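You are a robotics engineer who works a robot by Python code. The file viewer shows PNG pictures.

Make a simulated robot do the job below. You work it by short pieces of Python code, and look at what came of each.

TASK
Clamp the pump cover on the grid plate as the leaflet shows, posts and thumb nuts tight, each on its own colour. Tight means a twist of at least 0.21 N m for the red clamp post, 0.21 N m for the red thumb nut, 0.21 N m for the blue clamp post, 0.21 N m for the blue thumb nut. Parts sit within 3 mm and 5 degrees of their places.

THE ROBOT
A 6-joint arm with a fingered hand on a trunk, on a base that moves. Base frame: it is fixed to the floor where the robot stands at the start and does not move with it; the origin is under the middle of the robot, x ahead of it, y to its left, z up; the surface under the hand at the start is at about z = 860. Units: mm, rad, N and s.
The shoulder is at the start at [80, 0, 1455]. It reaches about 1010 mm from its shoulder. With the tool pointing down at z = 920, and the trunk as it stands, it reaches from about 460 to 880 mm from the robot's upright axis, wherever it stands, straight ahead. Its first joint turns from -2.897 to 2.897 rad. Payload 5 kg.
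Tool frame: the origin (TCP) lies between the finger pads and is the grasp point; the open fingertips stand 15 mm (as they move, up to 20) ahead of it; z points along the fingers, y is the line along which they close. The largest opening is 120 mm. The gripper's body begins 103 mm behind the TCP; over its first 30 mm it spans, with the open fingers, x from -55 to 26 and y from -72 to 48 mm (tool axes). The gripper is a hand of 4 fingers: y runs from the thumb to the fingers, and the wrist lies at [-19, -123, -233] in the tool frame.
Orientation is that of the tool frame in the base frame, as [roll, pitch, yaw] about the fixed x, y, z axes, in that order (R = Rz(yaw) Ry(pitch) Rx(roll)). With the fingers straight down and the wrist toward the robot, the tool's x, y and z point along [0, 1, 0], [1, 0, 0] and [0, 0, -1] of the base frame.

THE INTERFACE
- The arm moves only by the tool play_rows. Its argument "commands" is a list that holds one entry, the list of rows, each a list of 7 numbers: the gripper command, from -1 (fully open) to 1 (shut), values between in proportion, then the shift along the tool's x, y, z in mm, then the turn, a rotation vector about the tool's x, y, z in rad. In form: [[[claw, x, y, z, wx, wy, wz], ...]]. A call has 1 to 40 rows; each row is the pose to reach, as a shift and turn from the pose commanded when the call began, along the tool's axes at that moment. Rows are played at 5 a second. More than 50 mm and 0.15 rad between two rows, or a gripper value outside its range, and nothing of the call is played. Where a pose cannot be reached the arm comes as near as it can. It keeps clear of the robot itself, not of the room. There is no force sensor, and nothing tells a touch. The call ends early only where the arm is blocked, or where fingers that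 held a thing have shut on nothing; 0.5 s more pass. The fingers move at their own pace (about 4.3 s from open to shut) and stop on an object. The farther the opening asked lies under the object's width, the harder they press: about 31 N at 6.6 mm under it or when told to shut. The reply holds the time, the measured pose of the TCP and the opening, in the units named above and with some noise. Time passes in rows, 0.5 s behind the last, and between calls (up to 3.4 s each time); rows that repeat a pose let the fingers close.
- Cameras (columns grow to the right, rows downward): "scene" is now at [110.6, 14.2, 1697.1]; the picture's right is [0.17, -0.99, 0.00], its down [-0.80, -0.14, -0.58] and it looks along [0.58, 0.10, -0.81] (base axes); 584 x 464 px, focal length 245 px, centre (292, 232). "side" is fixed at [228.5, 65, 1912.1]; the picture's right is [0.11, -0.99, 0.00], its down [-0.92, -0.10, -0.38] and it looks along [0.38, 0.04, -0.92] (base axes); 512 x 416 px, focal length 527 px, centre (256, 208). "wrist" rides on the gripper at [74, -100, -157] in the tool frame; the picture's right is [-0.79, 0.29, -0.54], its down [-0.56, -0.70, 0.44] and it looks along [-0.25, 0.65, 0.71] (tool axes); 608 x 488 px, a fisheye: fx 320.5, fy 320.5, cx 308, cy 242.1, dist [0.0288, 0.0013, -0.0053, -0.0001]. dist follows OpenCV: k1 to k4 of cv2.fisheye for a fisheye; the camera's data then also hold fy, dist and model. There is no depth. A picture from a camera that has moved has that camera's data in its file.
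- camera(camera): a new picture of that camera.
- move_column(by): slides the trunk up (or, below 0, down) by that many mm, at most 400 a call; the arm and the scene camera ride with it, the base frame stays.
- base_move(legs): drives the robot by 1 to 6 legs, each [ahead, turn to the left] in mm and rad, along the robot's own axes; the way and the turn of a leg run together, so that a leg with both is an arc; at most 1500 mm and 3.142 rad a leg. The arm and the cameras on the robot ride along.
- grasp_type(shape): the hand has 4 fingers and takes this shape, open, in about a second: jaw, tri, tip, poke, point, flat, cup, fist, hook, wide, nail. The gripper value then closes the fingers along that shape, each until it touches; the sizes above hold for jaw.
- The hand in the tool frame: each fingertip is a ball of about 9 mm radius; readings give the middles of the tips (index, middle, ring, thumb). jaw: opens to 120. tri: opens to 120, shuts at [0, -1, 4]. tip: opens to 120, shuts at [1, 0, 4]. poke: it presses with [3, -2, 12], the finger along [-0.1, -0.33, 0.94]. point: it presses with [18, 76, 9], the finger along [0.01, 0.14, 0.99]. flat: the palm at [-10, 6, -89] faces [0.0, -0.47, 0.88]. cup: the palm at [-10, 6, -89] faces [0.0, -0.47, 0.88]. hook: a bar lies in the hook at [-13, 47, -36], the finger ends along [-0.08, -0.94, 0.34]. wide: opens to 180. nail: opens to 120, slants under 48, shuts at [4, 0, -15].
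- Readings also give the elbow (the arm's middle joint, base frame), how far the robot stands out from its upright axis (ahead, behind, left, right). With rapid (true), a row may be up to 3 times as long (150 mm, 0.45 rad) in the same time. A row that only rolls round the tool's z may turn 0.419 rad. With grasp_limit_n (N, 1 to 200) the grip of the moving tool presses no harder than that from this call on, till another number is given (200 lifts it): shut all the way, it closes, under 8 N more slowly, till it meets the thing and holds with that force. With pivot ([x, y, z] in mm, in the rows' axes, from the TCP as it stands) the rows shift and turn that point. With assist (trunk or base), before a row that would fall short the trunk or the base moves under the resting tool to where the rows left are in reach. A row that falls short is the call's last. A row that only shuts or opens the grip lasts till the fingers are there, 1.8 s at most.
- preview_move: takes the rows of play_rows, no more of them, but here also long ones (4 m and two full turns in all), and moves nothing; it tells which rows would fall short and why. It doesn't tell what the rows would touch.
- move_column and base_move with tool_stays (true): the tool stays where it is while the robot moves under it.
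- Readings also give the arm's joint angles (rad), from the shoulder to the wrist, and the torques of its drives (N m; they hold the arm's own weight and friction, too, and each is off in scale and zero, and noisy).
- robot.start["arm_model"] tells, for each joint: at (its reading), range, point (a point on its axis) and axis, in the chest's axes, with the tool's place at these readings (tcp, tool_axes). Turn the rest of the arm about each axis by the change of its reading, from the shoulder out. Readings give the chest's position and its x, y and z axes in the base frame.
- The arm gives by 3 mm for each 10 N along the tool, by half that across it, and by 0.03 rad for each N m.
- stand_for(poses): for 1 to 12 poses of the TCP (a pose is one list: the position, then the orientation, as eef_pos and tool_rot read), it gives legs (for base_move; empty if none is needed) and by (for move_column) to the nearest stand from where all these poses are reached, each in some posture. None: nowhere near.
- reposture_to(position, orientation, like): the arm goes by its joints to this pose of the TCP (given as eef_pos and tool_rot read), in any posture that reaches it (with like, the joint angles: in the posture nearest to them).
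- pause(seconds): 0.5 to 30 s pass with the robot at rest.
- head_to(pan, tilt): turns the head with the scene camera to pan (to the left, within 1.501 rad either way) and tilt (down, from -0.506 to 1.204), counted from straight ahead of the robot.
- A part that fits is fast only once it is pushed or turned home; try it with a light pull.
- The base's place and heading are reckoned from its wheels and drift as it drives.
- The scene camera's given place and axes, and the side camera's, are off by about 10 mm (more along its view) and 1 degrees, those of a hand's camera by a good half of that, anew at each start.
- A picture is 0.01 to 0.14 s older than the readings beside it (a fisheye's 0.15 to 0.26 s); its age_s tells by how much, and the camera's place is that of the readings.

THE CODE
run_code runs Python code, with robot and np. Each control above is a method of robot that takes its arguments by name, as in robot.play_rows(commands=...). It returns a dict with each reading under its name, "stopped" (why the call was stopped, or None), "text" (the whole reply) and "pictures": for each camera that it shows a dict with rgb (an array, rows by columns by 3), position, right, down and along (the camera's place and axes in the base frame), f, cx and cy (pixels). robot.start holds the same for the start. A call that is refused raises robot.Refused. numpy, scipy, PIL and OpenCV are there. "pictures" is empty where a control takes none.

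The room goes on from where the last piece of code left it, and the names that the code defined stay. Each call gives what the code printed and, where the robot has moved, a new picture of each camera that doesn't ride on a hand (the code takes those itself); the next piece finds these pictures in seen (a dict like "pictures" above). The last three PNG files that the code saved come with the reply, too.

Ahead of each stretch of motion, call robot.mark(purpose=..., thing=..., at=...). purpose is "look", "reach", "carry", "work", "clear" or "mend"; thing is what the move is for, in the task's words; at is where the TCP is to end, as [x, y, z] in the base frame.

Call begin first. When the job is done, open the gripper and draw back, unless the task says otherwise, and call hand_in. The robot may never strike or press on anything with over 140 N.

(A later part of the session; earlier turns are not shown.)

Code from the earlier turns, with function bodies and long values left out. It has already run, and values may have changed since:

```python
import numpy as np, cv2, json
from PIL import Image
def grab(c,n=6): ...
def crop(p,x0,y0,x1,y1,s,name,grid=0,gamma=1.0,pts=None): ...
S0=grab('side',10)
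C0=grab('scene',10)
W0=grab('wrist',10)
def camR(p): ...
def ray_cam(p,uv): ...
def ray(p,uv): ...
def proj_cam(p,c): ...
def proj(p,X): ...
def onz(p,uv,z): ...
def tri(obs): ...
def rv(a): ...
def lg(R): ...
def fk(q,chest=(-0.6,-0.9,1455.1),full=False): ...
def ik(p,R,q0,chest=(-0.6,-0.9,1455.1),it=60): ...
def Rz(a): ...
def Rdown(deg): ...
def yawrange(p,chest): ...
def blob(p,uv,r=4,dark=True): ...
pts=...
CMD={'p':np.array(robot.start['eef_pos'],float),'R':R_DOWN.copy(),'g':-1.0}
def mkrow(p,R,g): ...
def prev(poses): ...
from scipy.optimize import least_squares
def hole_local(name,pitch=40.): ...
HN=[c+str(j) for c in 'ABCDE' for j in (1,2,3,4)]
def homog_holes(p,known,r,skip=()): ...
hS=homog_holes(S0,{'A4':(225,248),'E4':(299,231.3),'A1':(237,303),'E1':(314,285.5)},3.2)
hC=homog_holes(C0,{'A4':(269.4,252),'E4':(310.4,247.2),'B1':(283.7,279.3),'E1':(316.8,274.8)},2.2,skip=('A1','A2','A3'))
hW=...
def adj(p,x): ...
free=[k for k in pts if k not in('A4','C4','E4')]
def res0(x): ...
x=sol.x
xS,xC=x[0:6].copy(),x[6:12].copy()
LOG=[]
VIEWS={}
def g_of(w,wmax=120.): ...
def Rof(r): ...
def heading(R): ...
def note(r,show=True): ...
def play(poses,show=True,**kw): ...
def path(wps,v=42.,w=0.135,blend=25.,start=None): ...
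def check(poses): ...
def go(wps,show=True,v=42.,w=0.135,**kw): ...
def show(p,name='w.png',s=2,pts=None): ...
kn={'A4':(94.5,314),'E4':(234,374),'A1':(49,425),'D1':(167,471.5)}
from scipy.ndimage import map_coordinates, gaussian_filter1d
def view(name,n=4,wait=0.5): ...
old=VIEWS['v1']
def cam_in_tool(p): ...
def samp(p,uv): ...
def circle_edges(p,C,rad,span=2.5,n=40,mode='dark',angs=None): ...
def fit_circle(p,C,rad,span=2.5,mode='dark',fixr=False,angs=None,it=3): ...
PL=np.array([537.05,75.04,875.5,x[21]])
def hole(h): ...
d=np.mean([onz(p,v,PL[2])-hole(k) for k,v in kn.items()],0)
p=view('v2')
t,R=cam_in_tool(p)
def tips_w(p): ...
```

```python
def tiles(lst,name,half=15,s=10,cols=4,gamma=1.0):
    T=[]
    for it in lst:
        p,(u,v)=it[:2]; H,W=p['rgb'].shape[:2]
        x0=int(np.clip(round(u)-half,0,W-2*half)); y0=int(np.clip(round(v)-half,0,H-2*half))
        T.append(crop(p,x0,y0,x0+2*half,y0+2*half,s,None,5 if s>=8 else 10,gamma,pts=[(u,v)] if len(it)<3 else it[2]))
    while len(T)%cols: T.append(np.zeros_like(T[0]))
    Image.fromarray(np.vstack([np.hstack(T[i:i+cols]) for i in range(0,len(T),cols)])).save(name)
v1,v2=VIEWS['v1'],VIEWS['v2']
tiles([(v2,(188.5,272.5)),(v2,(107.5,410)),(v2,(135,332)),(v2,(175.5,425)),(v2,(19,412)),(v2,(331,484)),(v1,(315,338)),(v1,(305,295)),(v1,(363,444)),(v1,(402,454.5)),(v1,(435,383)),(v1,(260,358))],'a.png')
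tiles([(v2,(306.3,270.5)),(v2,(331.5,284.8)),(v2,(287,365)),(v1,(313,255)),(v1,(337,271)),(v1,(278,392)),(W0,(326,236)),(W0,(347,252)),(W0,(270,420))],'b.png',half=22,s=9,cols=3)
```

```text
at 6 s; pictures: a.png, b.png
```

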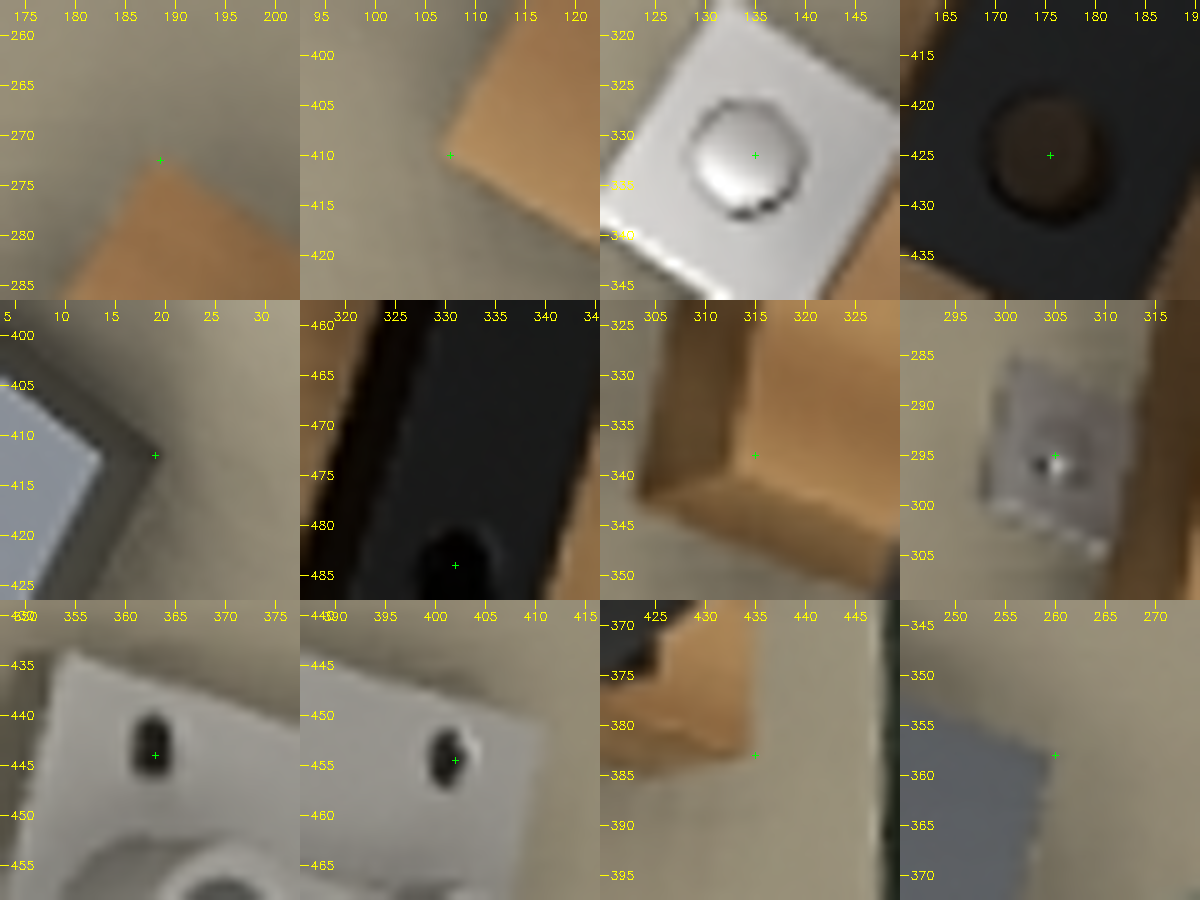

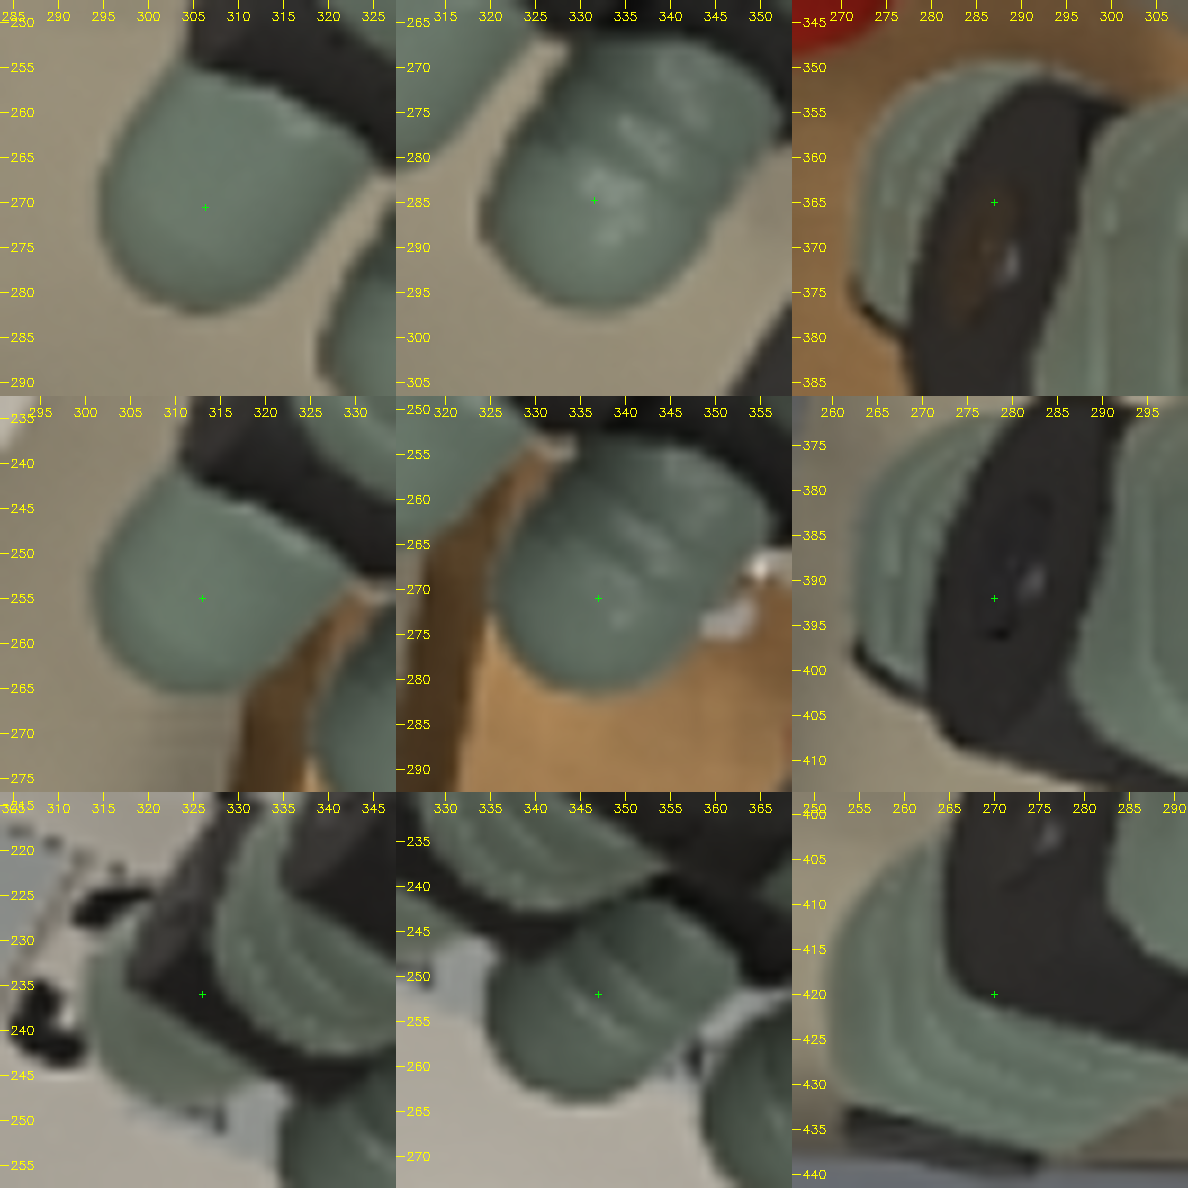

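```python
FIX={'S':S0,'C':C0}
OBS={'S':{},'C':{},'v0':{},'v1':{},'v2':{}}
nm={id(S0):'S',id(C0):'C',id(W0):'v0'}
for k in free:
    if k.startswith('leaf') or k=='bposttop': continue
    for q,uv in pts[k]: OBS[nm[id(q)]][k]=(np.array(uv,float),0.7)
for n_,hs in (('S',hS),('C',hC),('v0',hW)):
    for h,uv in hs.items(): OBS[n_][h]=(uv,0.4)
for h in HN:
    f=fit_circle(v1,hole(h)+d,5.0)
    if f and f['n']>35: OBS['v1'][h]=(f['uv'],0.25)
def ob(v,k,uv,s=0.5): OBS.setdefault(v,{})[k]=(np.array(uv,float),s)
ob('v2','rackFL',(187.9,271.8));ob('S','rackFL',(312.3,139.3),0.7);ob('C','rackFL',(320.2,204.6),0.7)
ob('v2','rackNL',(106.7,409.8));ob('v1','rackNL',(312.4,339.8));ob('v1','rackNLb',(303.3,342.3));ob('v1','rackNR',(434.8,383))
ob('v2','bolt',(134.2,332.2),0.3);ob('v1','bolt',(305.6,294.8));ob('S','bolt',(314.2,170),0.5)
ob('v2','sh1',(175.2,425.3),0.3);ob('v2','sh2',(331,484.8),0.8)
ob('v2','plFR',(13.9,412.4));ob('v1','plFR',(259.7,358.1));ob('S','plFR',(307,217.2));ob('v0','plFR',(357.7,438.4));ob('C','plFR',(315,240.6))
ob('v1','cvh1',(362.9,443.1));ob('v1','cvh2',(401.7,454.3))
ob('v2','rpost.tip',(279,325.2),0.5);ob('S','rpost.tip',(352,127.3),0.5)
ob('v2','rpost.top',(264.5,332.5),0.7);ob('v2','rpost.bot',(246,340.7),0.7);ob('S','rpost.bot',(347.7,142),0.5);ob('S','rpost.top',(350.3,133.5),0.5)
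ob('v2','pin1.top',(204.6,304.6),0.4);ob('S','pin1.top',(327.3,141.1),0.4)
ob('v2','pin2.top',(383.5,403.3),0.6);ob('S','pin2.top',(413.3,123.8),0.4)
TIPOBS=[('v2',0,(306.3,270.2),1),('v2',1,(331.2,284.7),1),('v2',2,(287.3,365.3),2),('v1',0,(312.5,253.8),1),('v1',1,(336.7,269.6),1),('v1',2,(278.5,389),2),('v0',0,(324.3,237),1.2),('v0',1,(345.5,253),1),('v0',2,(269,420),2)]
CAL={'w':np.zeros(6),'S':xS,'C':xC,'pl':np.r_[PL,40.0],'pts':{},'dv':{}}
T_NOM=np.array([72.8,-100.,-157.7]); R_NOM=rv(np.array([-609,839,2453.5])/1000)
def base_pose(p,mode):
    if mode=='cam': return p['position'],camR(p)
    R=Rof(p['r']); return np.array(p['r']['eef_pos'])+R@T_NOM,R@R_NOM
def mkcam(p,pos,R):
    q=dict(p); q['position']=pos; q['right'],q['down'],q['along']=R.T; return q
def wpose(bp,xw,dv=None):
    pos,R=bp; pos2=pos+R@xw[:3]; R2=R@rv(xw[3:6])
    if dv is not None:
        tcp=pos-R@R_NOM.T@T_NOM; D=rv(dv[3:]); pos2=tcp+dv[:3]+D@(pos2-tcp); R2=D@R2
    return pos2,R2
def BA(mode='cam',sp=0.5,sr=0.002,verbose=True,store=True,extra=None,stip=1.0):
    wv=[v for v in OBS if v not in FIX and OBS[v]]
    cnt={}
    for v in OBS:
        for k in OBS[v]:
            if k not in HN: cnt[k]=cnt.get(k,0)+1
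    fr=[k for k in cnt if cnt[k]>=2]
    BP={v:base_pose(VIEWS[v],mode) for v in wv}; FR={v:camR(FIX[v]) for v in FIX}
    allv={**FIX,**VIEWS}
    X0=[CAL['pts'][k] if k in CAL['pts'] else tri([(allv[v],OBS[v][k][0]) for v in OBS if k in OBS[v]])[0] for k in fr]
    x0=np.r_[CAL['w'],CAL['S'],CAL['C'],CAL['pl'],np.concatenate(X0),np.zeros(6*len(wv))]; o=23+3*len(fr)
    KS={v:[k for k in OBS[v] if k in HN or k in fr] for v in OBS}
    UV={v:np.array([OBS[v][k][0] for k in KS[v]]) for v in OBS}; SG={v:np.array([OBS[v][k][1] for k in KS[v]]) for v in OBS}
    HL=np.array([hole_local(h,1.) for h in HN])
    def res(x,det=False):
        P=dict(zip(fr,x[23:o].reshape(-1,3))); P.update(zip(HN,x[18:21]+x[22]*HL@Rz(x[21]).T)); r=[];D={}
        for v in OBS:
            if not KS[v]: continue
            if v in FIX:
                xx=x[6:12] if v=='S' else x[12:18]; pos,R=FIX[v]['position']+xx[:3],rv(xx[3:])@FR[v]
            else:
                i=wv.index(v); pos,R=wpose(BP[v],x[:6],x[o+6*i:o+6*i+6])
            e=proj_cam(allv[v],(np.array([P[k] for k in KS[v]])-pos)@R)-UV[v]; D[v]=e; r.append((e/SG[v][:,None]).ravel())
        pos,R=wpose((T_NOM,R_NOM),x[:6])
        e=proj_cam(W0,(np.array([VIEWS[v]['r']['fingertips'][i] for v,i,uv,s in TIPOBS])-pos)@R)-np.array([t[2] for t in TIPOBS]); D['tips']=e
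        r.append((e/np.array([t[3] for t in TIPOBS])[:,None]/stip).ravel())
        r+= [x[0:3]/5,x[3:6]/0.008,x[6:9]/9,x[9:12]/0.012,x[12:15]/9,x[15:18]/0.012,[(x[22]-40)/0.05]]
        r.append((x[o:].reshape(-1,6)/np.array([sp]*3+[sr]*3)).ravel())
        r.append([(P['rackNL'][2]-P['rackNR'][2])/0.2,(P['rackNL'][2]-P['rackFL'][2])/0.2,(P['plFR'][2]-x[20])/0.1,(P['bnut'][2]-P['rnut'][2])/0.2,(P['sh1'][2]-P['sh2'][2])/0.2,(P['cvh1'][2]-P['cvh2'][2])/0.2,(P['pin1.top'][2]-P['pin2.top'][2])/0.2])
        for k in fr:
            if '.' in k and not k.endswith('.top') and k.split('.')[0]+'.top' in P: r.append((P[k][:2]-P[k.split('.')[0]+'.top'][:2])/0.2)
        if extra: r.append(extra(P))
        return (D,P) if det else np.concatenate(r)
    s=least_squares(res,x0,loss='soft_l1',f_scale=2,x_scale='jac',max_nfev=30); x=s.x; D,P=res(x,True)
    sd=np.sqrt(np.diag(np.linalg.inv(s.jac.T@s.jac)))
    print(mode,'cost',round(s.cost,1),'w',x[:3],x[3:6]*1000,'sd',sd[:3],sd[3:6]*1000,'plate',x[18:21],np.degrees(x[21]).round(2),x[22].round(2),'sd',sd[18:21])
    if verbose:
        for i,v in enumerate(wv): print('  ',v,x[o+6*i:o+6*i+3],x[o+6*i+3:o+6*i+6]*1000,'rms',np.sqrt(np.mean(D[v]**2)).round(2) if v in D else None)
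        print('   tips',D['tips'].ravel())
        for i,k in enumerate(fr): print('  ',k,P[k],sd[23+3*i:26+3*i])
    if store:
        CAL.update(w=x[:6],S=x[6:12],C=x[12:18],pl=x[18:23],mode=mode); CAL['pts'].update({k:P[k] for k in fr}); CAL['dv']={v:x[o+6*i:o+6*i+6] for i,v in enumerate(wv)}
        PL[:]=x[18:22]
    return D
def cam(v):
    if v in FIX: return adj(FIX[v],CAL[v])
    return mkcam(VIEWS[v],*wpose(base_pose(VIEWS[v],CAL['mode']),CAL['w'],CAL['dv'].get(v)))
def toolcam(v): return mkcam(VIEWS[v],*wpose((T_NOM,R_NOM),CAL['w']))
BA('eef',verbose=False); D=BA('cam')
```

```text
eef cost 631.4 w [ 2.87 -9.81 -5.25] [-13.49 -10.24  -9.01] sd [0.82 0.97 3.14] [3.46 3.11 3.65] plate [532.4   78.46 879.54] 18.74 39.98 sd [2.23 1.28 2.38]
cam cost 633.5 w [ 2.34 -9.55 -4.65] [-12.51  -7.77  -7.97] sd [0.81 0.96 3.12] [3.45 3.09 3.64] plate [533.31  78.59 878.44] 18.7 39.99 sd [2.22 1.29 2.36]
   v0 [ 0.18  0.1  -0.17] [ 0.29 -1.16 -0.59] rms 0.18
   v1 [-0.31 -0.47  0.33] [-0.39  0.7   0.14] rms 0.12
   v2 [ 0.16  0.34 -0.18] [ 0.45 -0.38 -0.27] rms 0.12
   tips [  -0.9     0.24   -0.13   -0.26  133.15  -38.38   -0.38    1.04   -0.58    2.    142.46  -62.83   -1.82    1.03   -0.92    0.85   99.43 -154.37]
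   cvh1 [ 641.42 -181.95  871.32] [2.55 1.73 3.11]
   cvh2 [ 658.3  -260.68  871.33] [2.66 1.96 3.11]
   rackNL [711.91 -35.63 883.83] [2.25 1.02 2.59]
   rackNR [ 793.6  -273.49  883.83] [2.67 1.67 2.59]
   rackNLb [713.34 -35.68 860.79] [2.64 1.51 3.44]
   sh1 [742.42 -77.92 893.99] [2.26 1.01 2.96]
   sh2 [ 791.27 -221.02  893.99] [2.55 1.73 2.96]
   bnut [525.96 366.29 875.03] [2.41 1.53 3.6 ]
   rnut [449.   452.9  875.03] [2.53 1.77 3.6 ]
   rackFL [840.71   8.24 883.83] [2.33 0.96 2.59]
   bolt [772.75  -2.23 862.69] [2.22 0.95 2.72]
   plFR [650.36   7.48 878.44] [2.25 1.11 2.36]
   rpost.tip [839.95 -72.21 947.17] [4.47 1.52 7.13]
   rpost.bot [839.94 -72.24 883.69] [4.47 1.52 8.68]
   rpost.top [839.94 -72.24 921.92] [4.47 1.52 7.8 ]
   pin1.top [821.74 -24.58 911.16] [2.47 0.86 3.41]
   pin2.top [ 885.02 -213.49  911.16] [2.92 1.74 3.41]
at 6 s; pictures: none, as the robot has not moved
```

```python
TIPOBS=[(v,3 if i==2 else i,uv,s) for v,i,uv,s in TIPOBS]
def EX(P): return [(P['rpost.bot'][2]-P['rackNL'][2])/0.5,(P['rackNLb'][2]-860)/2]+list((P['rackNLb'][:2]-P['rackNL'][:2])/0.2)
BA('eef',verbose=False,extra=EX); D=BA('cam',extra=EX)
c2=cam('v2'); P=CAL['pts']
def circ(C,r,n=24): a=np.linspace(0,2*np.pi,n,endpoint=False); return np.array(C)+r*np.c_[np.cos(a),np.sin(a),0*a]
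print(fit_circle(c2,P['pin1.top'],8,2,'any'))
print(fit_circle(c2,P['sh1'],5,2,'any'))
for uv in [(190.5,361.8),(214,375.2),(183,444.5),(155.5,430.5)]: print(onz(c2,uv,P['sh1'][2]))
crop(v2,170,280,300,380,9,'c.png',10,pts=np.vstack([proj(c2,circ(P['rpost.top'],11)),proj(c2,circ(P['rpost.bot'],11)),proj(c2,circ(P['rpost.tip'],3,8))]))
```

```text
eef cost 20.5 w [ 1.62 -7.46 -1.73] [-7.13 -5.88 -2.87] sd [0.67 0.84 1.37] [3.21 2.8  3.21] plate [535.52  78.93 875.52] 18.57 39.97 sd [1.22 0.96 1.25]
cam cost 21.4 w [ 1.14 -7.33 -1.67] [-6.54 -3.6  -2.28] sd [0.67 0.84 1.37] [3.21 2.79 3.21] plate [536.02  79.05 874.89] 18.54 39.98 sd [1.22 0.98 1.25]
   v0 [ 0.13  0.13 -0.12] [ 0.28 -0.81 -0.71] rms 0.2
   v1 [-0.32 -0.33  0.28] [-0.33  1.63  0.21] rms 0.13
   v2 [ 0.21  0.19 -0.14] [-0.15 -0.36  0.1 ] rms 0.14
   tips [-0.39 -0.58  0.76 -0.96  1.43  0.28  0.05  0.08  0.22  1.2   0.48  1.46 -1.45 -0.05 -0.25 -0.09 -0.56 -0.31]
   cvh1 [ 643.47 -181.74  867.35] [1.53 1.55 2.16]
   cvh2 [ 660.08 -260.37  867.35] [1.64 1.81 2.16]
   rackNL [714.38 -35.4  880.93] [1.18 0.79 1.48]
   rackNR [ 794.98 -273.33  880.93] [1.71 1.57 1.49]
   rackNLb [714.44 -35.35 859.57] [1.19 0.81 1.35]
   sh1 [744.5  -77.74 891.08] [1.15 0.8  1.99]
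   sh2 [ 792.77 -220.48  891.08] [1.49 1.6  2.  ]
   bnut [529.53 366.53 871.46] [1.67 1.21 3.06]
   rnut [452.89 453.25 871.46] [1.84 1.44 3.06]
   rackFL [843.21   8.1  880.93] [1.35 0.84 1.49]
   bolt [775.11  -2.26 860.52] [1.2  0.77 1.8 ]
   plFR [652.95   7.65 874.9 ] [1.25 0.88 1.25]
   rpost.tip [841.92 -72.58 943.87] [1.4  0.72 1.93]
   rpost.bot [841.93 -72.56 880.94] [1.38 0.74 1.56]
   rpost.top [841.92 -72.59 918.82] [1.39 0.73 2.13]
   pin1.top [824.01 -24.81 907.9 ] [1.56 0.7  2.66]
   pin2.top [ 886.69 -213.79  907.9 ] [2.07 1.66 2.65]
{'C': array([824.  , -24.88, 907.9 ]), 'r': np.float64(8.68268230924458), 'rms': 0.4089697259660747, 'n': 40, 'uv': array([204.62, 304.59])}
{'C': array([743.93, -77.71, 891.08]), 'r': np.float64(4.44023287145308), 'rms': 0.7697270213602198, 'n': 40, 'uv': array([174.66, 425.77])}
[788.67 -51.22 891.08]
[795.4  -71.87 891.08]
[737.84 -92.07 891.08]
[730.84 -70.19 891.08]
at 6 s; pictures: c.png
```

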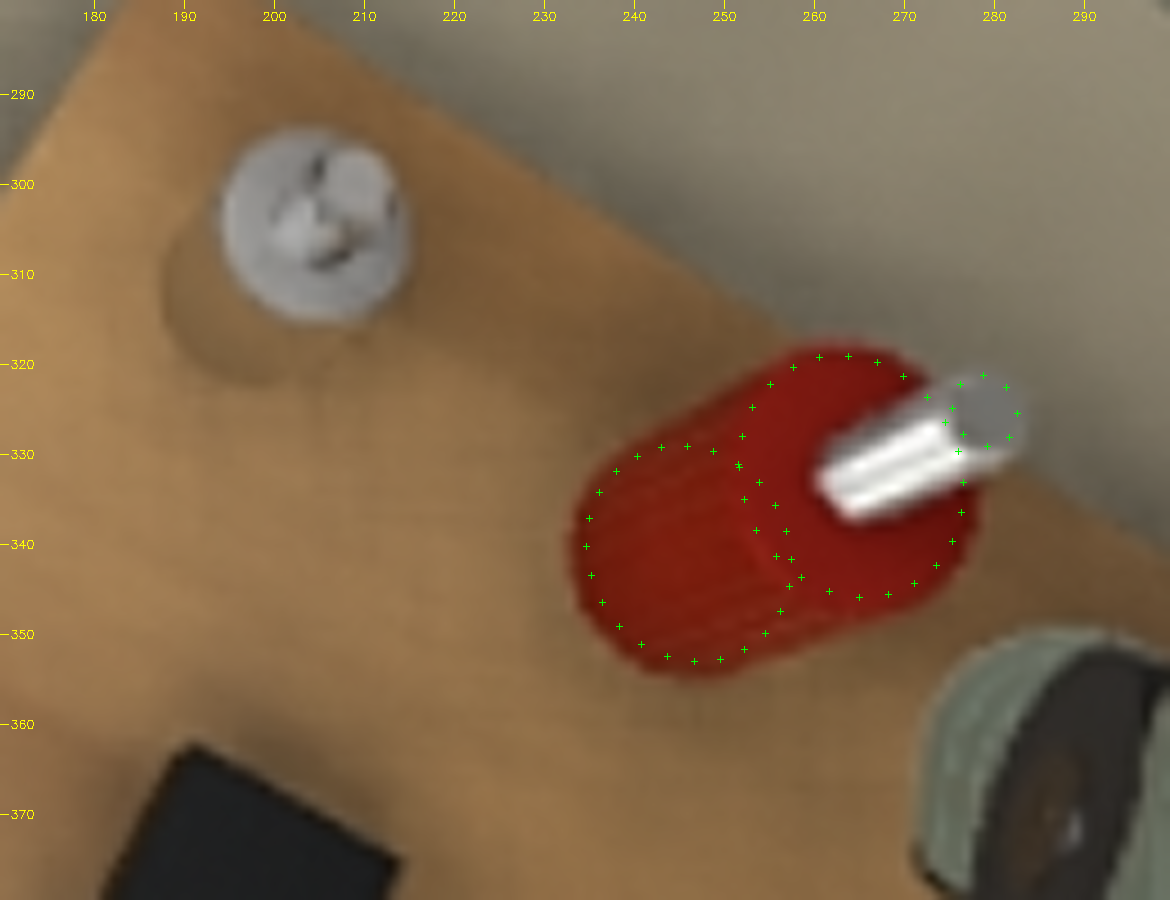

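```python
def cur_err():
    r=LOG[-1]; return np.array(r['eef_pos'])-r['cmd_p'], lg(Rof(r)@r['cmd_R'].T)
def comp(p,a,e=None):
    ep,er=cur_err() if e is None else e
    R=Rdown(a) if np.isscalar(a) else a
    return np.array(p,float)-ep, rv(-er)@R
pp,RR=comp((841.9,-72.6,909),19)
r=go([(pp+[0,0,45],RR,g_of(46)),(pp,RR,g_of(40),25)])
v3=view('v3'); print(LOG[-1]['fingertips'])
c=cam('v3')
crop(v3,230,230,380,380,8,'c.png',10,pts=np.vstack([proj(c,circ(P['rpost.top'],12)),proj(c,circ(P['rpost.bot'],12)),proj(c,circ(P['rpost.tip'],4,8))]))
show(v3,pts=proj(c,np.array(list(P.values()))))
```

```text
t=7.5 pos=[841.2 -73.1 909.8] err=[ 0.1  0.1 -0.9] head=19.3 rerr(mrad)=[-2.82 -0.99  2.2 ] gap=41.4 tau=[-0.4  21.99 12.08  0.99  1.25  0.  ] chest=[-0.5, -1.0, 1455.1] stop=None
t=8.0 pos=[840.9 -73.1 909.7] err=[-0.2  0.1 -1. ] head=19.3 rerr(mrad)=[-2.82 -0.99  2.2 ] gap=41.4 tau=[-0.67 22.06 11.84  1.03  1.28 -0.05] chest=[-0.5, -1.0, 1455.1] stop=None
[[11.3, 27.6, 5.1], [-12.6, 28.6, 4.9], [-32.0, -7.7, -66.0], [-0.6, -31.0, 3.5]]
at 8 s; pictures: scene, side, c.png, w.png
```

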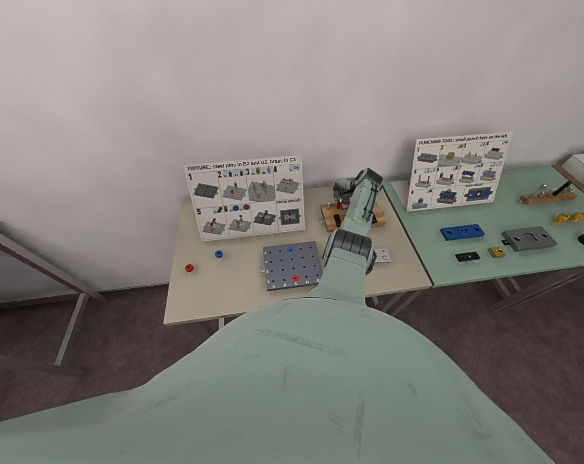

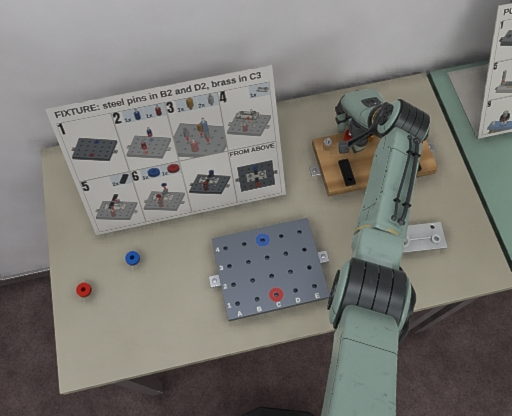

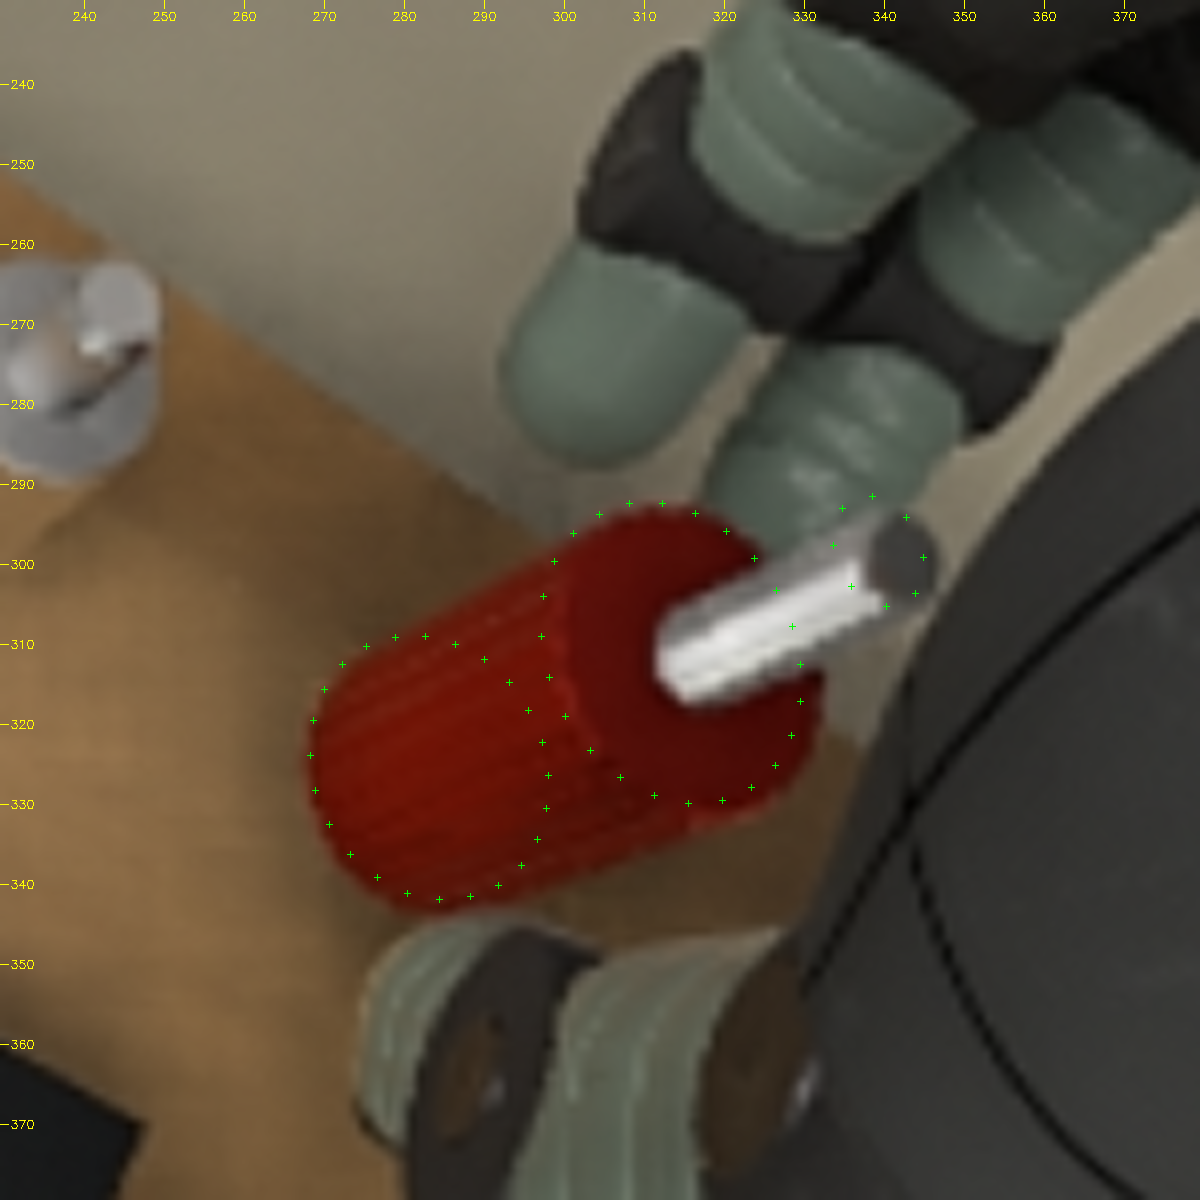

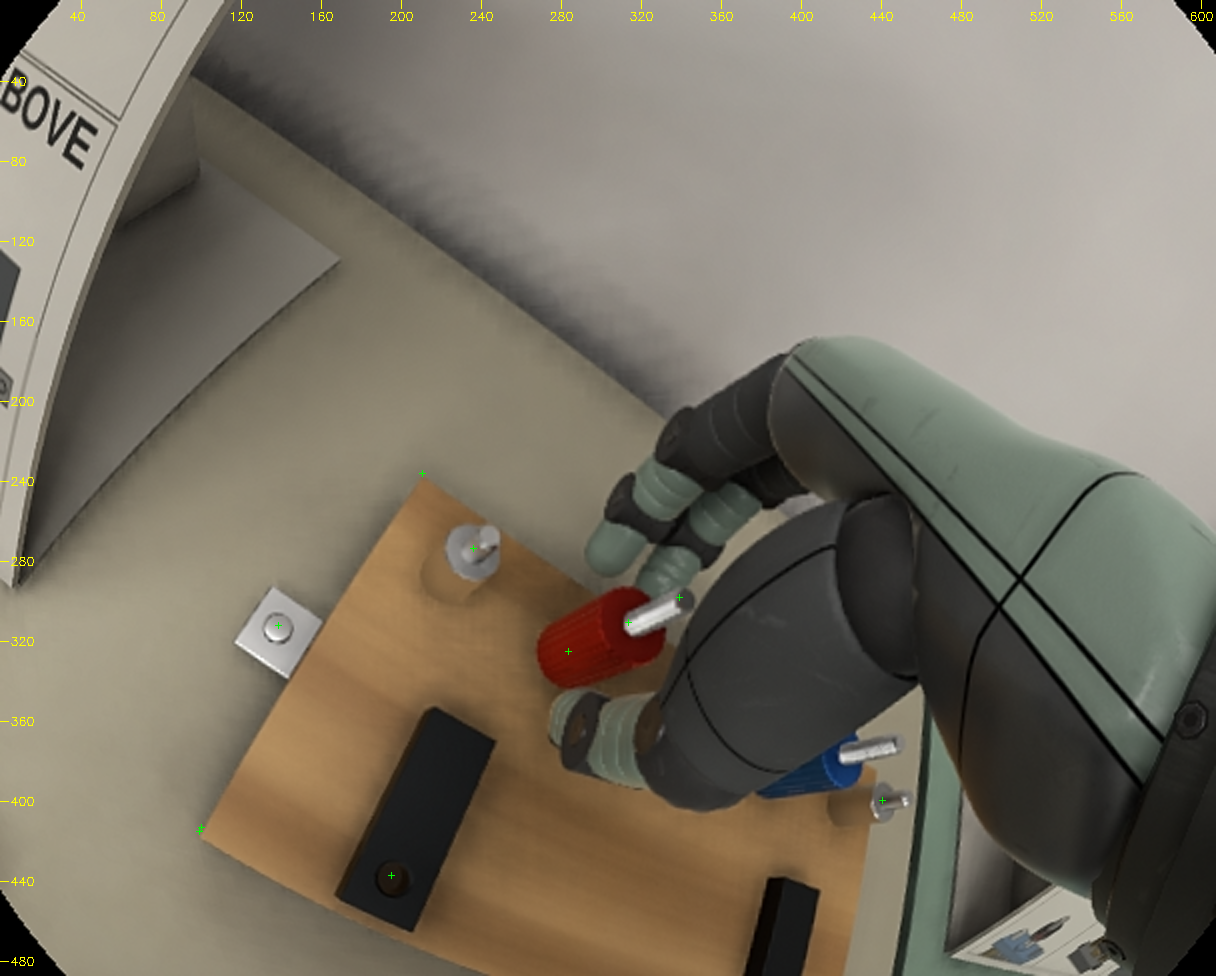

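```python
def basis(a):
    a=a/np.linalg.norm(a); e1=np.cross(a,[0.3,0.9,0.1]); e1/=np.linalg.norm(e1); return e1,np.cross(a,e1),a
def cyl_edges(cp,B,a,r,h0,h1,top='all',bot=True,n=48,tag=0,sides=True):
    """edge points (X, outward neighbour, tag) of a cylinder; a points up toward the camera's side"""
    e1,e2,a=basis(a); v=cp-B; vp=v-(v@a)*a; dd=np.linalg.norm(vp); u=vp/dd; w=np.cross(a,u); al=np.arccos(min(r/dd,1)); out=[]
    for t in np.linspace(-np.pi,np.pi,n,endpoint=False):
        nr=np.cos(t)*u+np.sin(t)*w
        if abs(t)<al and bot: out.append((B+a*h0+r*nr,np.cross(a,nr),nr,tag))
        if top=='all' or (top=='far' and abs(t)>al): out.append((B+a*h1+r*nr,np.cross(a,nr),nr,tag if abs(t)>al else tag+0.5))
    if sides:
      for sg in(-1,1):
        nr=np.cos(al)*u+sg*np.sin(al)*w
        for h in np.linspace(h0,h1,max(int(abs(h1-h0)/2),3))[1:-1]: out.append((B+a*h+r*nr,a,nr,tag))
    return out
def hits_cyl(cp,X,B,a,r,h0,h1):
    d=cp-X; d/=np.linalg.norm(d); s=np.linspace(0.8,70,90)[:,None]; Y=X+s*d-B; h=Y@a; rr=np.linalg.norm(Y-h[:,None]*a,axis=1)
    return np.any((h>h0)&(h<h1)&(rr<r))
def edge_search(c,E,span,chan):
    X=np.array([e[0] for e in E]); uv=proj(c,X); T=proj(c,X+0.2*np.array([e[1] for e in E]))-uv; O=proj(c,X+0.2*np.array([e[2] for e in E]))-uv
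    N=np.c_[T[:,1],-T[:,0]]; N/=np.linalg.norm(N,axis=1)[:,None]; N*=np.sign((N*O).sum(1))[:,None]
    ss=np.arange(-span-1,span+1.01,0.2); V=samp(c,uv[:,None,:]+ss[None,:,None]*N[:,None,:]); res=np.full(len(E),np.nan); st=np.zeros(len(E))
    for i,e in enumerate(E):
        ch=chan.get(e[3],'any')
        if ch is None: continue
        dv=np.gradient(gaussian_filter1d(V[i],2,axis=0,mode='nearest'),axis=0)*5
        g=np.linalg.norm(dv,axis=1) if isinstance(ch,str) else -dv@np.array(ch)
        j=5+np.argmax(g[5:-5])
        if g[j]<4 or j==5 or j==len(g)-6: continue
        lo=j
        while lo>0 and 0.5*g[j]<g[lo-1]<=g[lo]*1.02: lo-=1
        hi=j
        while hi<len(g)-1 and 0.5*g[j]<g[hi+1]<=g[hi]*1.02: hi+=1
        w=g[lo:hi+1]-0.5*g[j]; res[i]=(w*ss[lo:hi+1]).sum()/w.sum(); st[i]=g[j]
    return uv,N,res,st
def fit_model(c,gen,x0,sig,chan,spans=(4,2.5,1.5,1.5),mask=None,xp=None,se=0.25):
    """gen(x,cp)->edges with a fixed count; sig: prior sigmas"""
    x=np.array(x0,float); xp=x.copy() if xp is None else np.array(xp,float); sig=np.array(sig,float)
    for sp in spans:
        E,mv=gen(x,c['position']); uv,N,rs,st=edge_search(c,E,sp,chan); ok=~np.isnan(rs)
        if mask is not None: ok&=mask(uv)
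        tg=uv+N*np.nan_to_num(rs)[:,None]; X=np.array([e[0] for e in E]); x1=x.copy()
        wt=np.ones(ok.sum())
        for k in range(4):
            f=lambda y:np.r_[wt*((proj(c,mv(X,x1,y))-tg)*N).sum(1)[ok]/se,(y-xp)/sig]
            s=least_squares(f,x,x_scale=sig); x=s.x; e=((proj(c,mv(X,x1,x))-tg)*N).sum(1)[ok]; wt=1/np.sqrt(1+(e/(0.3 if sp<2 else 0.7))**2)
    sd=np.sqrt(np.diag(np.linalg.inv(s.jac.T@s.jac)))
    return dict(x=x,sd=sd,med=np.median(np.abs(e)),mean=np.median(e),n=int(ok.sum()),uv=proj(c,mv(X,x1,x))[ok],tg=tg[ok],e=e,tag=np.array([q[3] for q in E])[ok])
def round_gen(segs,up):
    """segs: (r,h0,h1,top,bot,tag); x = point on axis at h=0, tilt x, tilt y"""
    def ax(x): a=np.array([x[3],x[4],up]); return a/np.linalg.norm(a)
    def gen(x,cp):
        B=x[:3];a=ax(x);E=[]
        for i,(r,h0,h1,top,bot,tag) in enumerate(segs):
            for e in cyl_edges(cp,B,a,r,h0,h1,top,bot,n=int(max(16,r*5)),tag=tag,sides=h1>h0):
                if not any(hits_cyl(cp,e[0],B,a,s[0]+0.7,s[1],s[2]+0.5) for j,s in enumerate(segs) if j!=i and s[2]>s[1] and s[2]>h1): E.append(e)
        def mv(X,x1,y):
            a1,a2=ax(x1),ax(y); return (X-x1[:3])@rv(np.cross(a1,a2)).T+y[:3]
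        return E,mv
    return gen
RED=(0.5,-1.0,0.0); BLUE=(-1,-0.2,0.9)
def showfit(c,f,name,pad=14,s=10,gamma=0.8,extra=None):
    uv=f['uv'] if extra is None else np.vstack([f['uv'],extra]); x0,y0=np.maximum(uv.min(0).astype(int)-pad,0); x1,y1=uv.max(0).astype(int)+pad
    s=int(min(s,1300//(x1-x0),1100//(y1-y0)))
    a=crop(c,x0,y0,x1,y1,s,None,10,gamma)
    for q in f['uv']: cv2.circle(a,(int((q[0]-x0+.5)*s),int((q[1]-y0+.5)*s)),2,(0,255,0),-1)
    if extra is not None:
        for q in extra: cv2.circle(a,(int((q[0]-x0+.5)*s),int((q[1]-y0+.5)*s)),2,(255,0,255),-1)
    if name: Image.fromarray(a).save(name)
    return a
c=cam('v3')
ob('v3','bolt',fit_circle(c,P['bolt'],5.3,2,'any')['uv'],0.5); print(OBS['v3'])
tiles([(v3,(211,238.5)),(v3,(100,417.5)),(v3,OBS['v3']['bolt'][0]),(v3,(196,439)),(v3,(236.3,275.5)),(v3,(441,401)),(v3,(342.3,299.3)),(v3,(216.5,353.5)),(v3,(247.5,370)),(v3,(206,465.5)),(v3,(168,448)),(v3,(449,372))],'a.png',half=17,s=9,gamma=0.7)
```

```text
{'bolt': (array([138.88, 312.66]), 0.5)}
at 8 s; pictures: a.png
```

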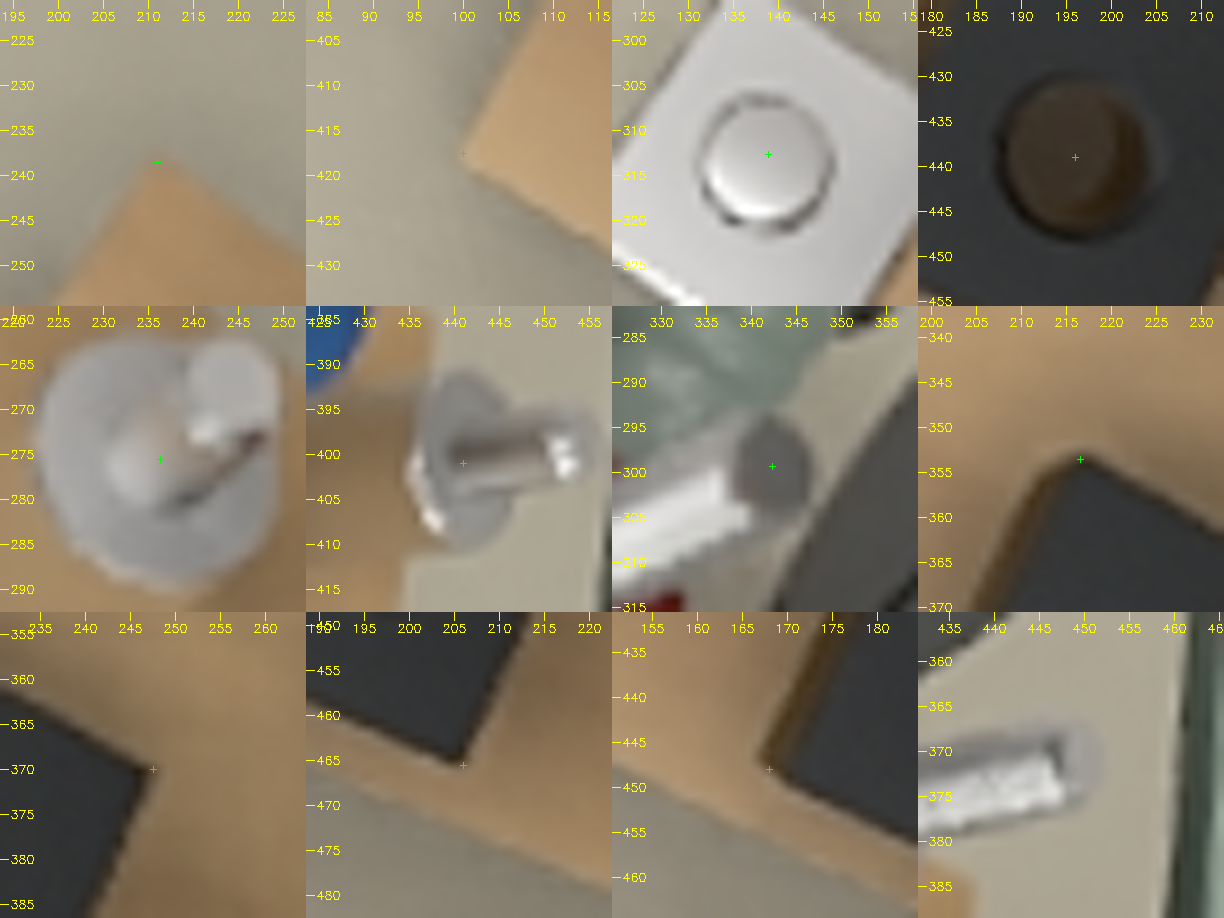

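```python
ob('v3','bolt',(138.6,313.7),0.3);ob('v3','rackFL',(210.8,237.4));ob('v3','rackNL',(99.3,417.9));ob('v3','sh1',(197,439),0.5);ob('v3','pin1.top',(236,275.7),0.3);ob('v3','pin2.top',(441.2,400.7),0.4);ob('v3','rpost.tip',(342.3,299.3),0.3)
ob('v3','s1FR',(247.5,370));ob('v2','s1FR',(214,375.2));ob('S','s1FR',(347.3,158.2))
ob('v3','bpost.tip',(450,371.6),0.5);ob('S','bpost.tip',(396.3,118.2),0.5)
ob('v3','rpost.top',(316.3,311.7),0.5);ob('v2','rpost.top',(264.5,332.3),0.5)
for v in OBS: OBS[v].pop('rpost.bot',None)
TIPOBS+=[('v3',0,(304.2,275.7),1),('v3',3,(290,360.3),2)]
def EX(P): return [(P['rackNLb'][2]-860)/3]+list((P['rackNLb'][:2]-P['rackNL'][:2])/0.2)
BA('eef',verbose=False,extra=EX); D=BA('cam',extra=EX); P=CAL['pts']
A=[]
for v in ('v2','v3'):
  c=cam(v)
  for r_,h in [(12,40),(12,42),(12.3,40),(12.3,42)]:
    f=fit_model(c,round_gen([(r_,0,h,'far',True,0),(4,h,h+25,'far',True,1)],1),np.r_[P['rpost.top'][:2],P['rackNL'][2],0,0],[5,5,0.01,1e-4,1e-4],{0:RED,1:'any'})
    print(v,r_,h,f['x'],f['med'].round(2),f['mean'].round(2),f['n'])
showfit(c,f,'c.png')
```

```text
eef cost 25.0 w [ 1.72 -7.91 -1.9 ] [-9.22 -6.9  -3.73] sd [0.6  0.75 1.37] [2.79 2.56 3.1 ] plate [534.78  78.9  875.86] 18.55 39.97 sd [1.13 0.91 1.27]
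cam cost 26.5 w [ 0.86 -7.6  -1.65] [-7.94 -2.82 -2.78] sd [0.6  0.74 1.37] [2.77 2.54 3.11] plate [535.74  78.78 874.99] 18.5 39.98 sd [1.13 0.93 1.26]
   v0 [ 0.18  0.11 -0.12] [ 0.27 -1.06 -0.63] rms 0.21
   v1 [-0.4  -0.45  0.38] [-0.53  1.8   0.21] rms 0.14
   v2 [ 0.04 -0.12 -0.1 ] [-0.16  0.02  0.86] rms 0.14
   v3 [ 0.21  0.45 -0.14] [ 0.12 -0.25 -1.04] rms 0.17
   tips [-0.24 -0.65  0.9  -1.03  1.63  0.25  0.2  -0.01  0.34  1.11  0.69  1.43 -1.32 -0.15 -0.14 -0.18 -0.32 -0.34 -1.17  0.18  0.69  0.82]
   cvh1 [ 642.97 -182.05  867.85] [1.42 1.52 2.17]
   cvh2 [ 659.56 -260.77  867.85] [1.53 1.77 2.17]
   rackNL [713.78 -35.73 881.47] [1.05 0.68 1.48]
   rackNR [ 794.43 -273.75  881.46] [1.6  1.46 1.49]
   rackNLb [713.84 -35.68 859.95] [1.06 0.7  1.48]
   sh1 [744.3  -78.12 891.74] [1.04 0.72 1.99]
   sh2 [ 792.28 -220.66  891.74] [1.41 1.54 1.99]
   bnut [529.41 366.32 871.3 ] [1.61 1.18 3.03]
   rnut [452.82 453.1  871.3 ] [1.78 1.42 3.03]
   rackFL [842.62   7.67 881.47] [1.24 0.66 1.49]
   bolt [774.65  -2.64 860.83] [1.07 0.65 1.78]
   plFR [652.63   7.25 875.  ] [1.13 0.81 1.26]
   rpost.tip [839.11 -72.18 948.21] [1.51 0.66 1.86]
   rpost.top [839.11 -72.18 923.71] [1.51 0.66 2.14]
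   pin1.top [823.84 -25.19 906.79] [1.28 0.55 1.84]
   pin2.top [ 887.24 -215.11  906.81] [1.63 1.37 1.84]
   s1FR [794.83 -72.1  892.37] [1.66 0.93 3.88]
   bpost.tip [ 869.73 -166.67  949.56] [1.92 1.52 1.89]
v2 12 40 [840.34 -72.79 881.47  -0.    -0.  ] 0.25 -0.11 121
v2 12 42 [839.99 -72.68 881.47  -0.     0.  ] 0.31 0.07 119
v2 12.3 40 [840.54 -72.87 881.47  -0.     0.  ] 0.16 0.14 123
v2 12.3 42 [840.62 -72.9  881.47  -0.     0.  ] 0.14 0.06 108
v3 12 40 [840.44 -72.8  881.47   0.    -0.  ] 0.37 -0.26 116
v3 12 42 [839.88 -72.53 881.47  -0.    -0.  ] 0.39 0.12 114
v3 12.3 40 [840.62 -72.82 881.47  -0.    -0.  ] 0.18 0.08 116
v3 12.3 42 [840.6  -72.79 881.47  -0.     0.  ] 0.2 0.07 101
at 8 s; pictures: c.png
```

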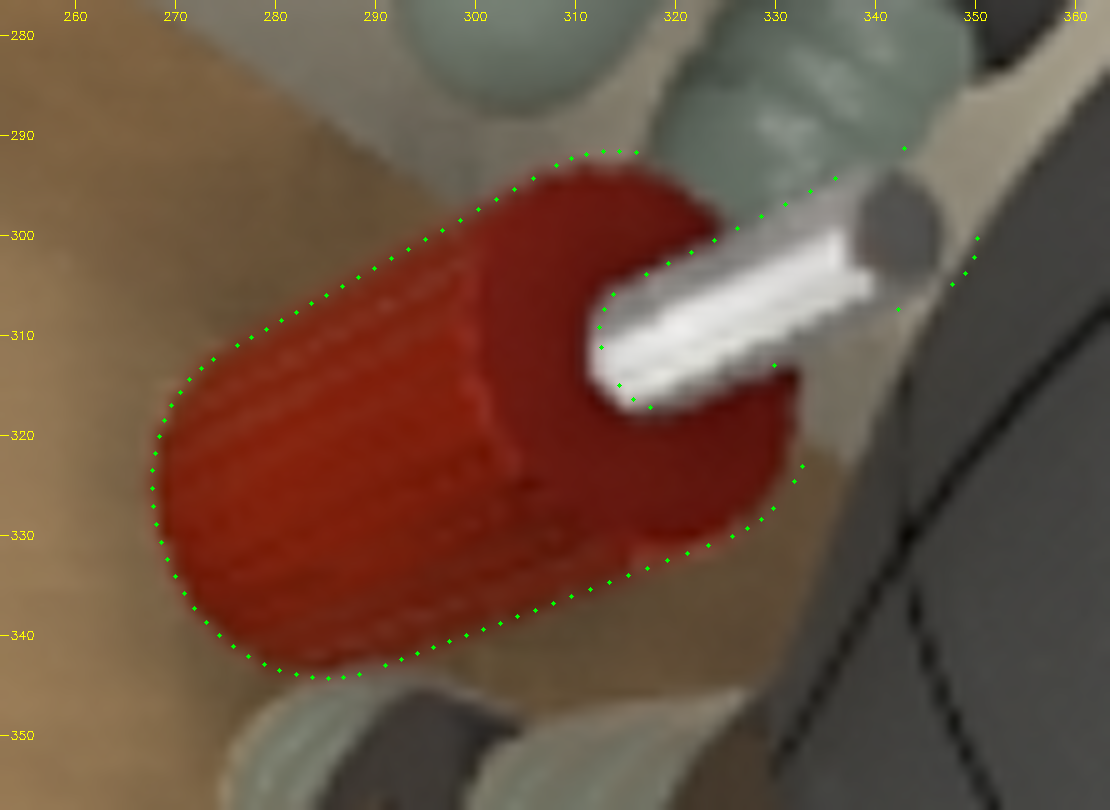

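```python
def grip(g,n=1,**kw): return play([(CMD['p'],CMD['R'],g)]*n,**kw)
r=grip(1.0,grasp_limit_n=25); print(r['fingertips'])
v4=view('v4'); print(LOG[-1]['fingertips'])
POST=[(12.3,0,40,'far',True,0),(4,40,64,'none',True,1),(3,65,65,'all',False,2)]
def post_in_tool(v,col,x0=(0,0,28,0,0),sig=(3,3,1,0.1,0.1),name='c.png',segs=POST,mask=None):
    c=toolcam(v); f=fit_model(c,round_gen(segs,-1),x0,sig,{0:col,1:'any',2:'any',2.5:'any'},spans=(6,4,2.5,1.5,1.5),mask=mask)
    print(v,'in tool',f['x'][:3],'tilt deg',np.degrees(f['x'][3:]),'sd',f['sd'][:3],np.degrees(f['sd'][3:]),f['med'].round(2),f['mean'].round(2),f['n'])
    if name: showfit(c,f,name,pad=30)
    return f
f3=post_in_tool('v3',RED,name=None); f4=post_in_tool('v4',RED)
```

```text
t=10.1 pos=[840.7 -73.3 909.9] err=[-0.4 -0.1 -0.8] head=19.3 rerr(mrad)=[-2.82 -0.99  2.2 ] gap=14.8 tau=[-1.04 21.95 11.92  1.09  1.35  0.01] chest=[-0.7, -1.1, 1455.1] stop=None
[[12.0, 15.1, 5.1], [-11.7, 10.3, 2.7], [-33.3, -8.5, -71.2], [0.1, -20.4, 3.0]]
t=10.6 pos=[840.7 -73.6 909.9] err=[-0.4 -0.4 -0.8] head=19.3 rerr(mrad)=[-2.82 -0.99  2.2 ] gap=14.1 tau=[-1.76 22.34 11.5   1.29  1.28  0.03] chest=[-0.7, -1.2, 1455.1] stop=None
[[13.0, 16.2, 5.3], [-11.7, 9.4, 3.5], [-33.0, -7.0, -74.5], [0.1, -20.4, 3.0]]
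v3 in tool [ 1.21 -0.78 30.03] tilt deg [-0.91  0.51] sd [0.1  0.13 0.29] [0.12 0.15] 0.19 0.02 121
v4 in tool [ 1.91  0.68 30.25] tilt deg [-0.07  2.9 ] sd [0.11 0.17 0.35] [0.14 0.17] 0.2 0.01 97
at 11 s; pictures: scene, side, c.png
```

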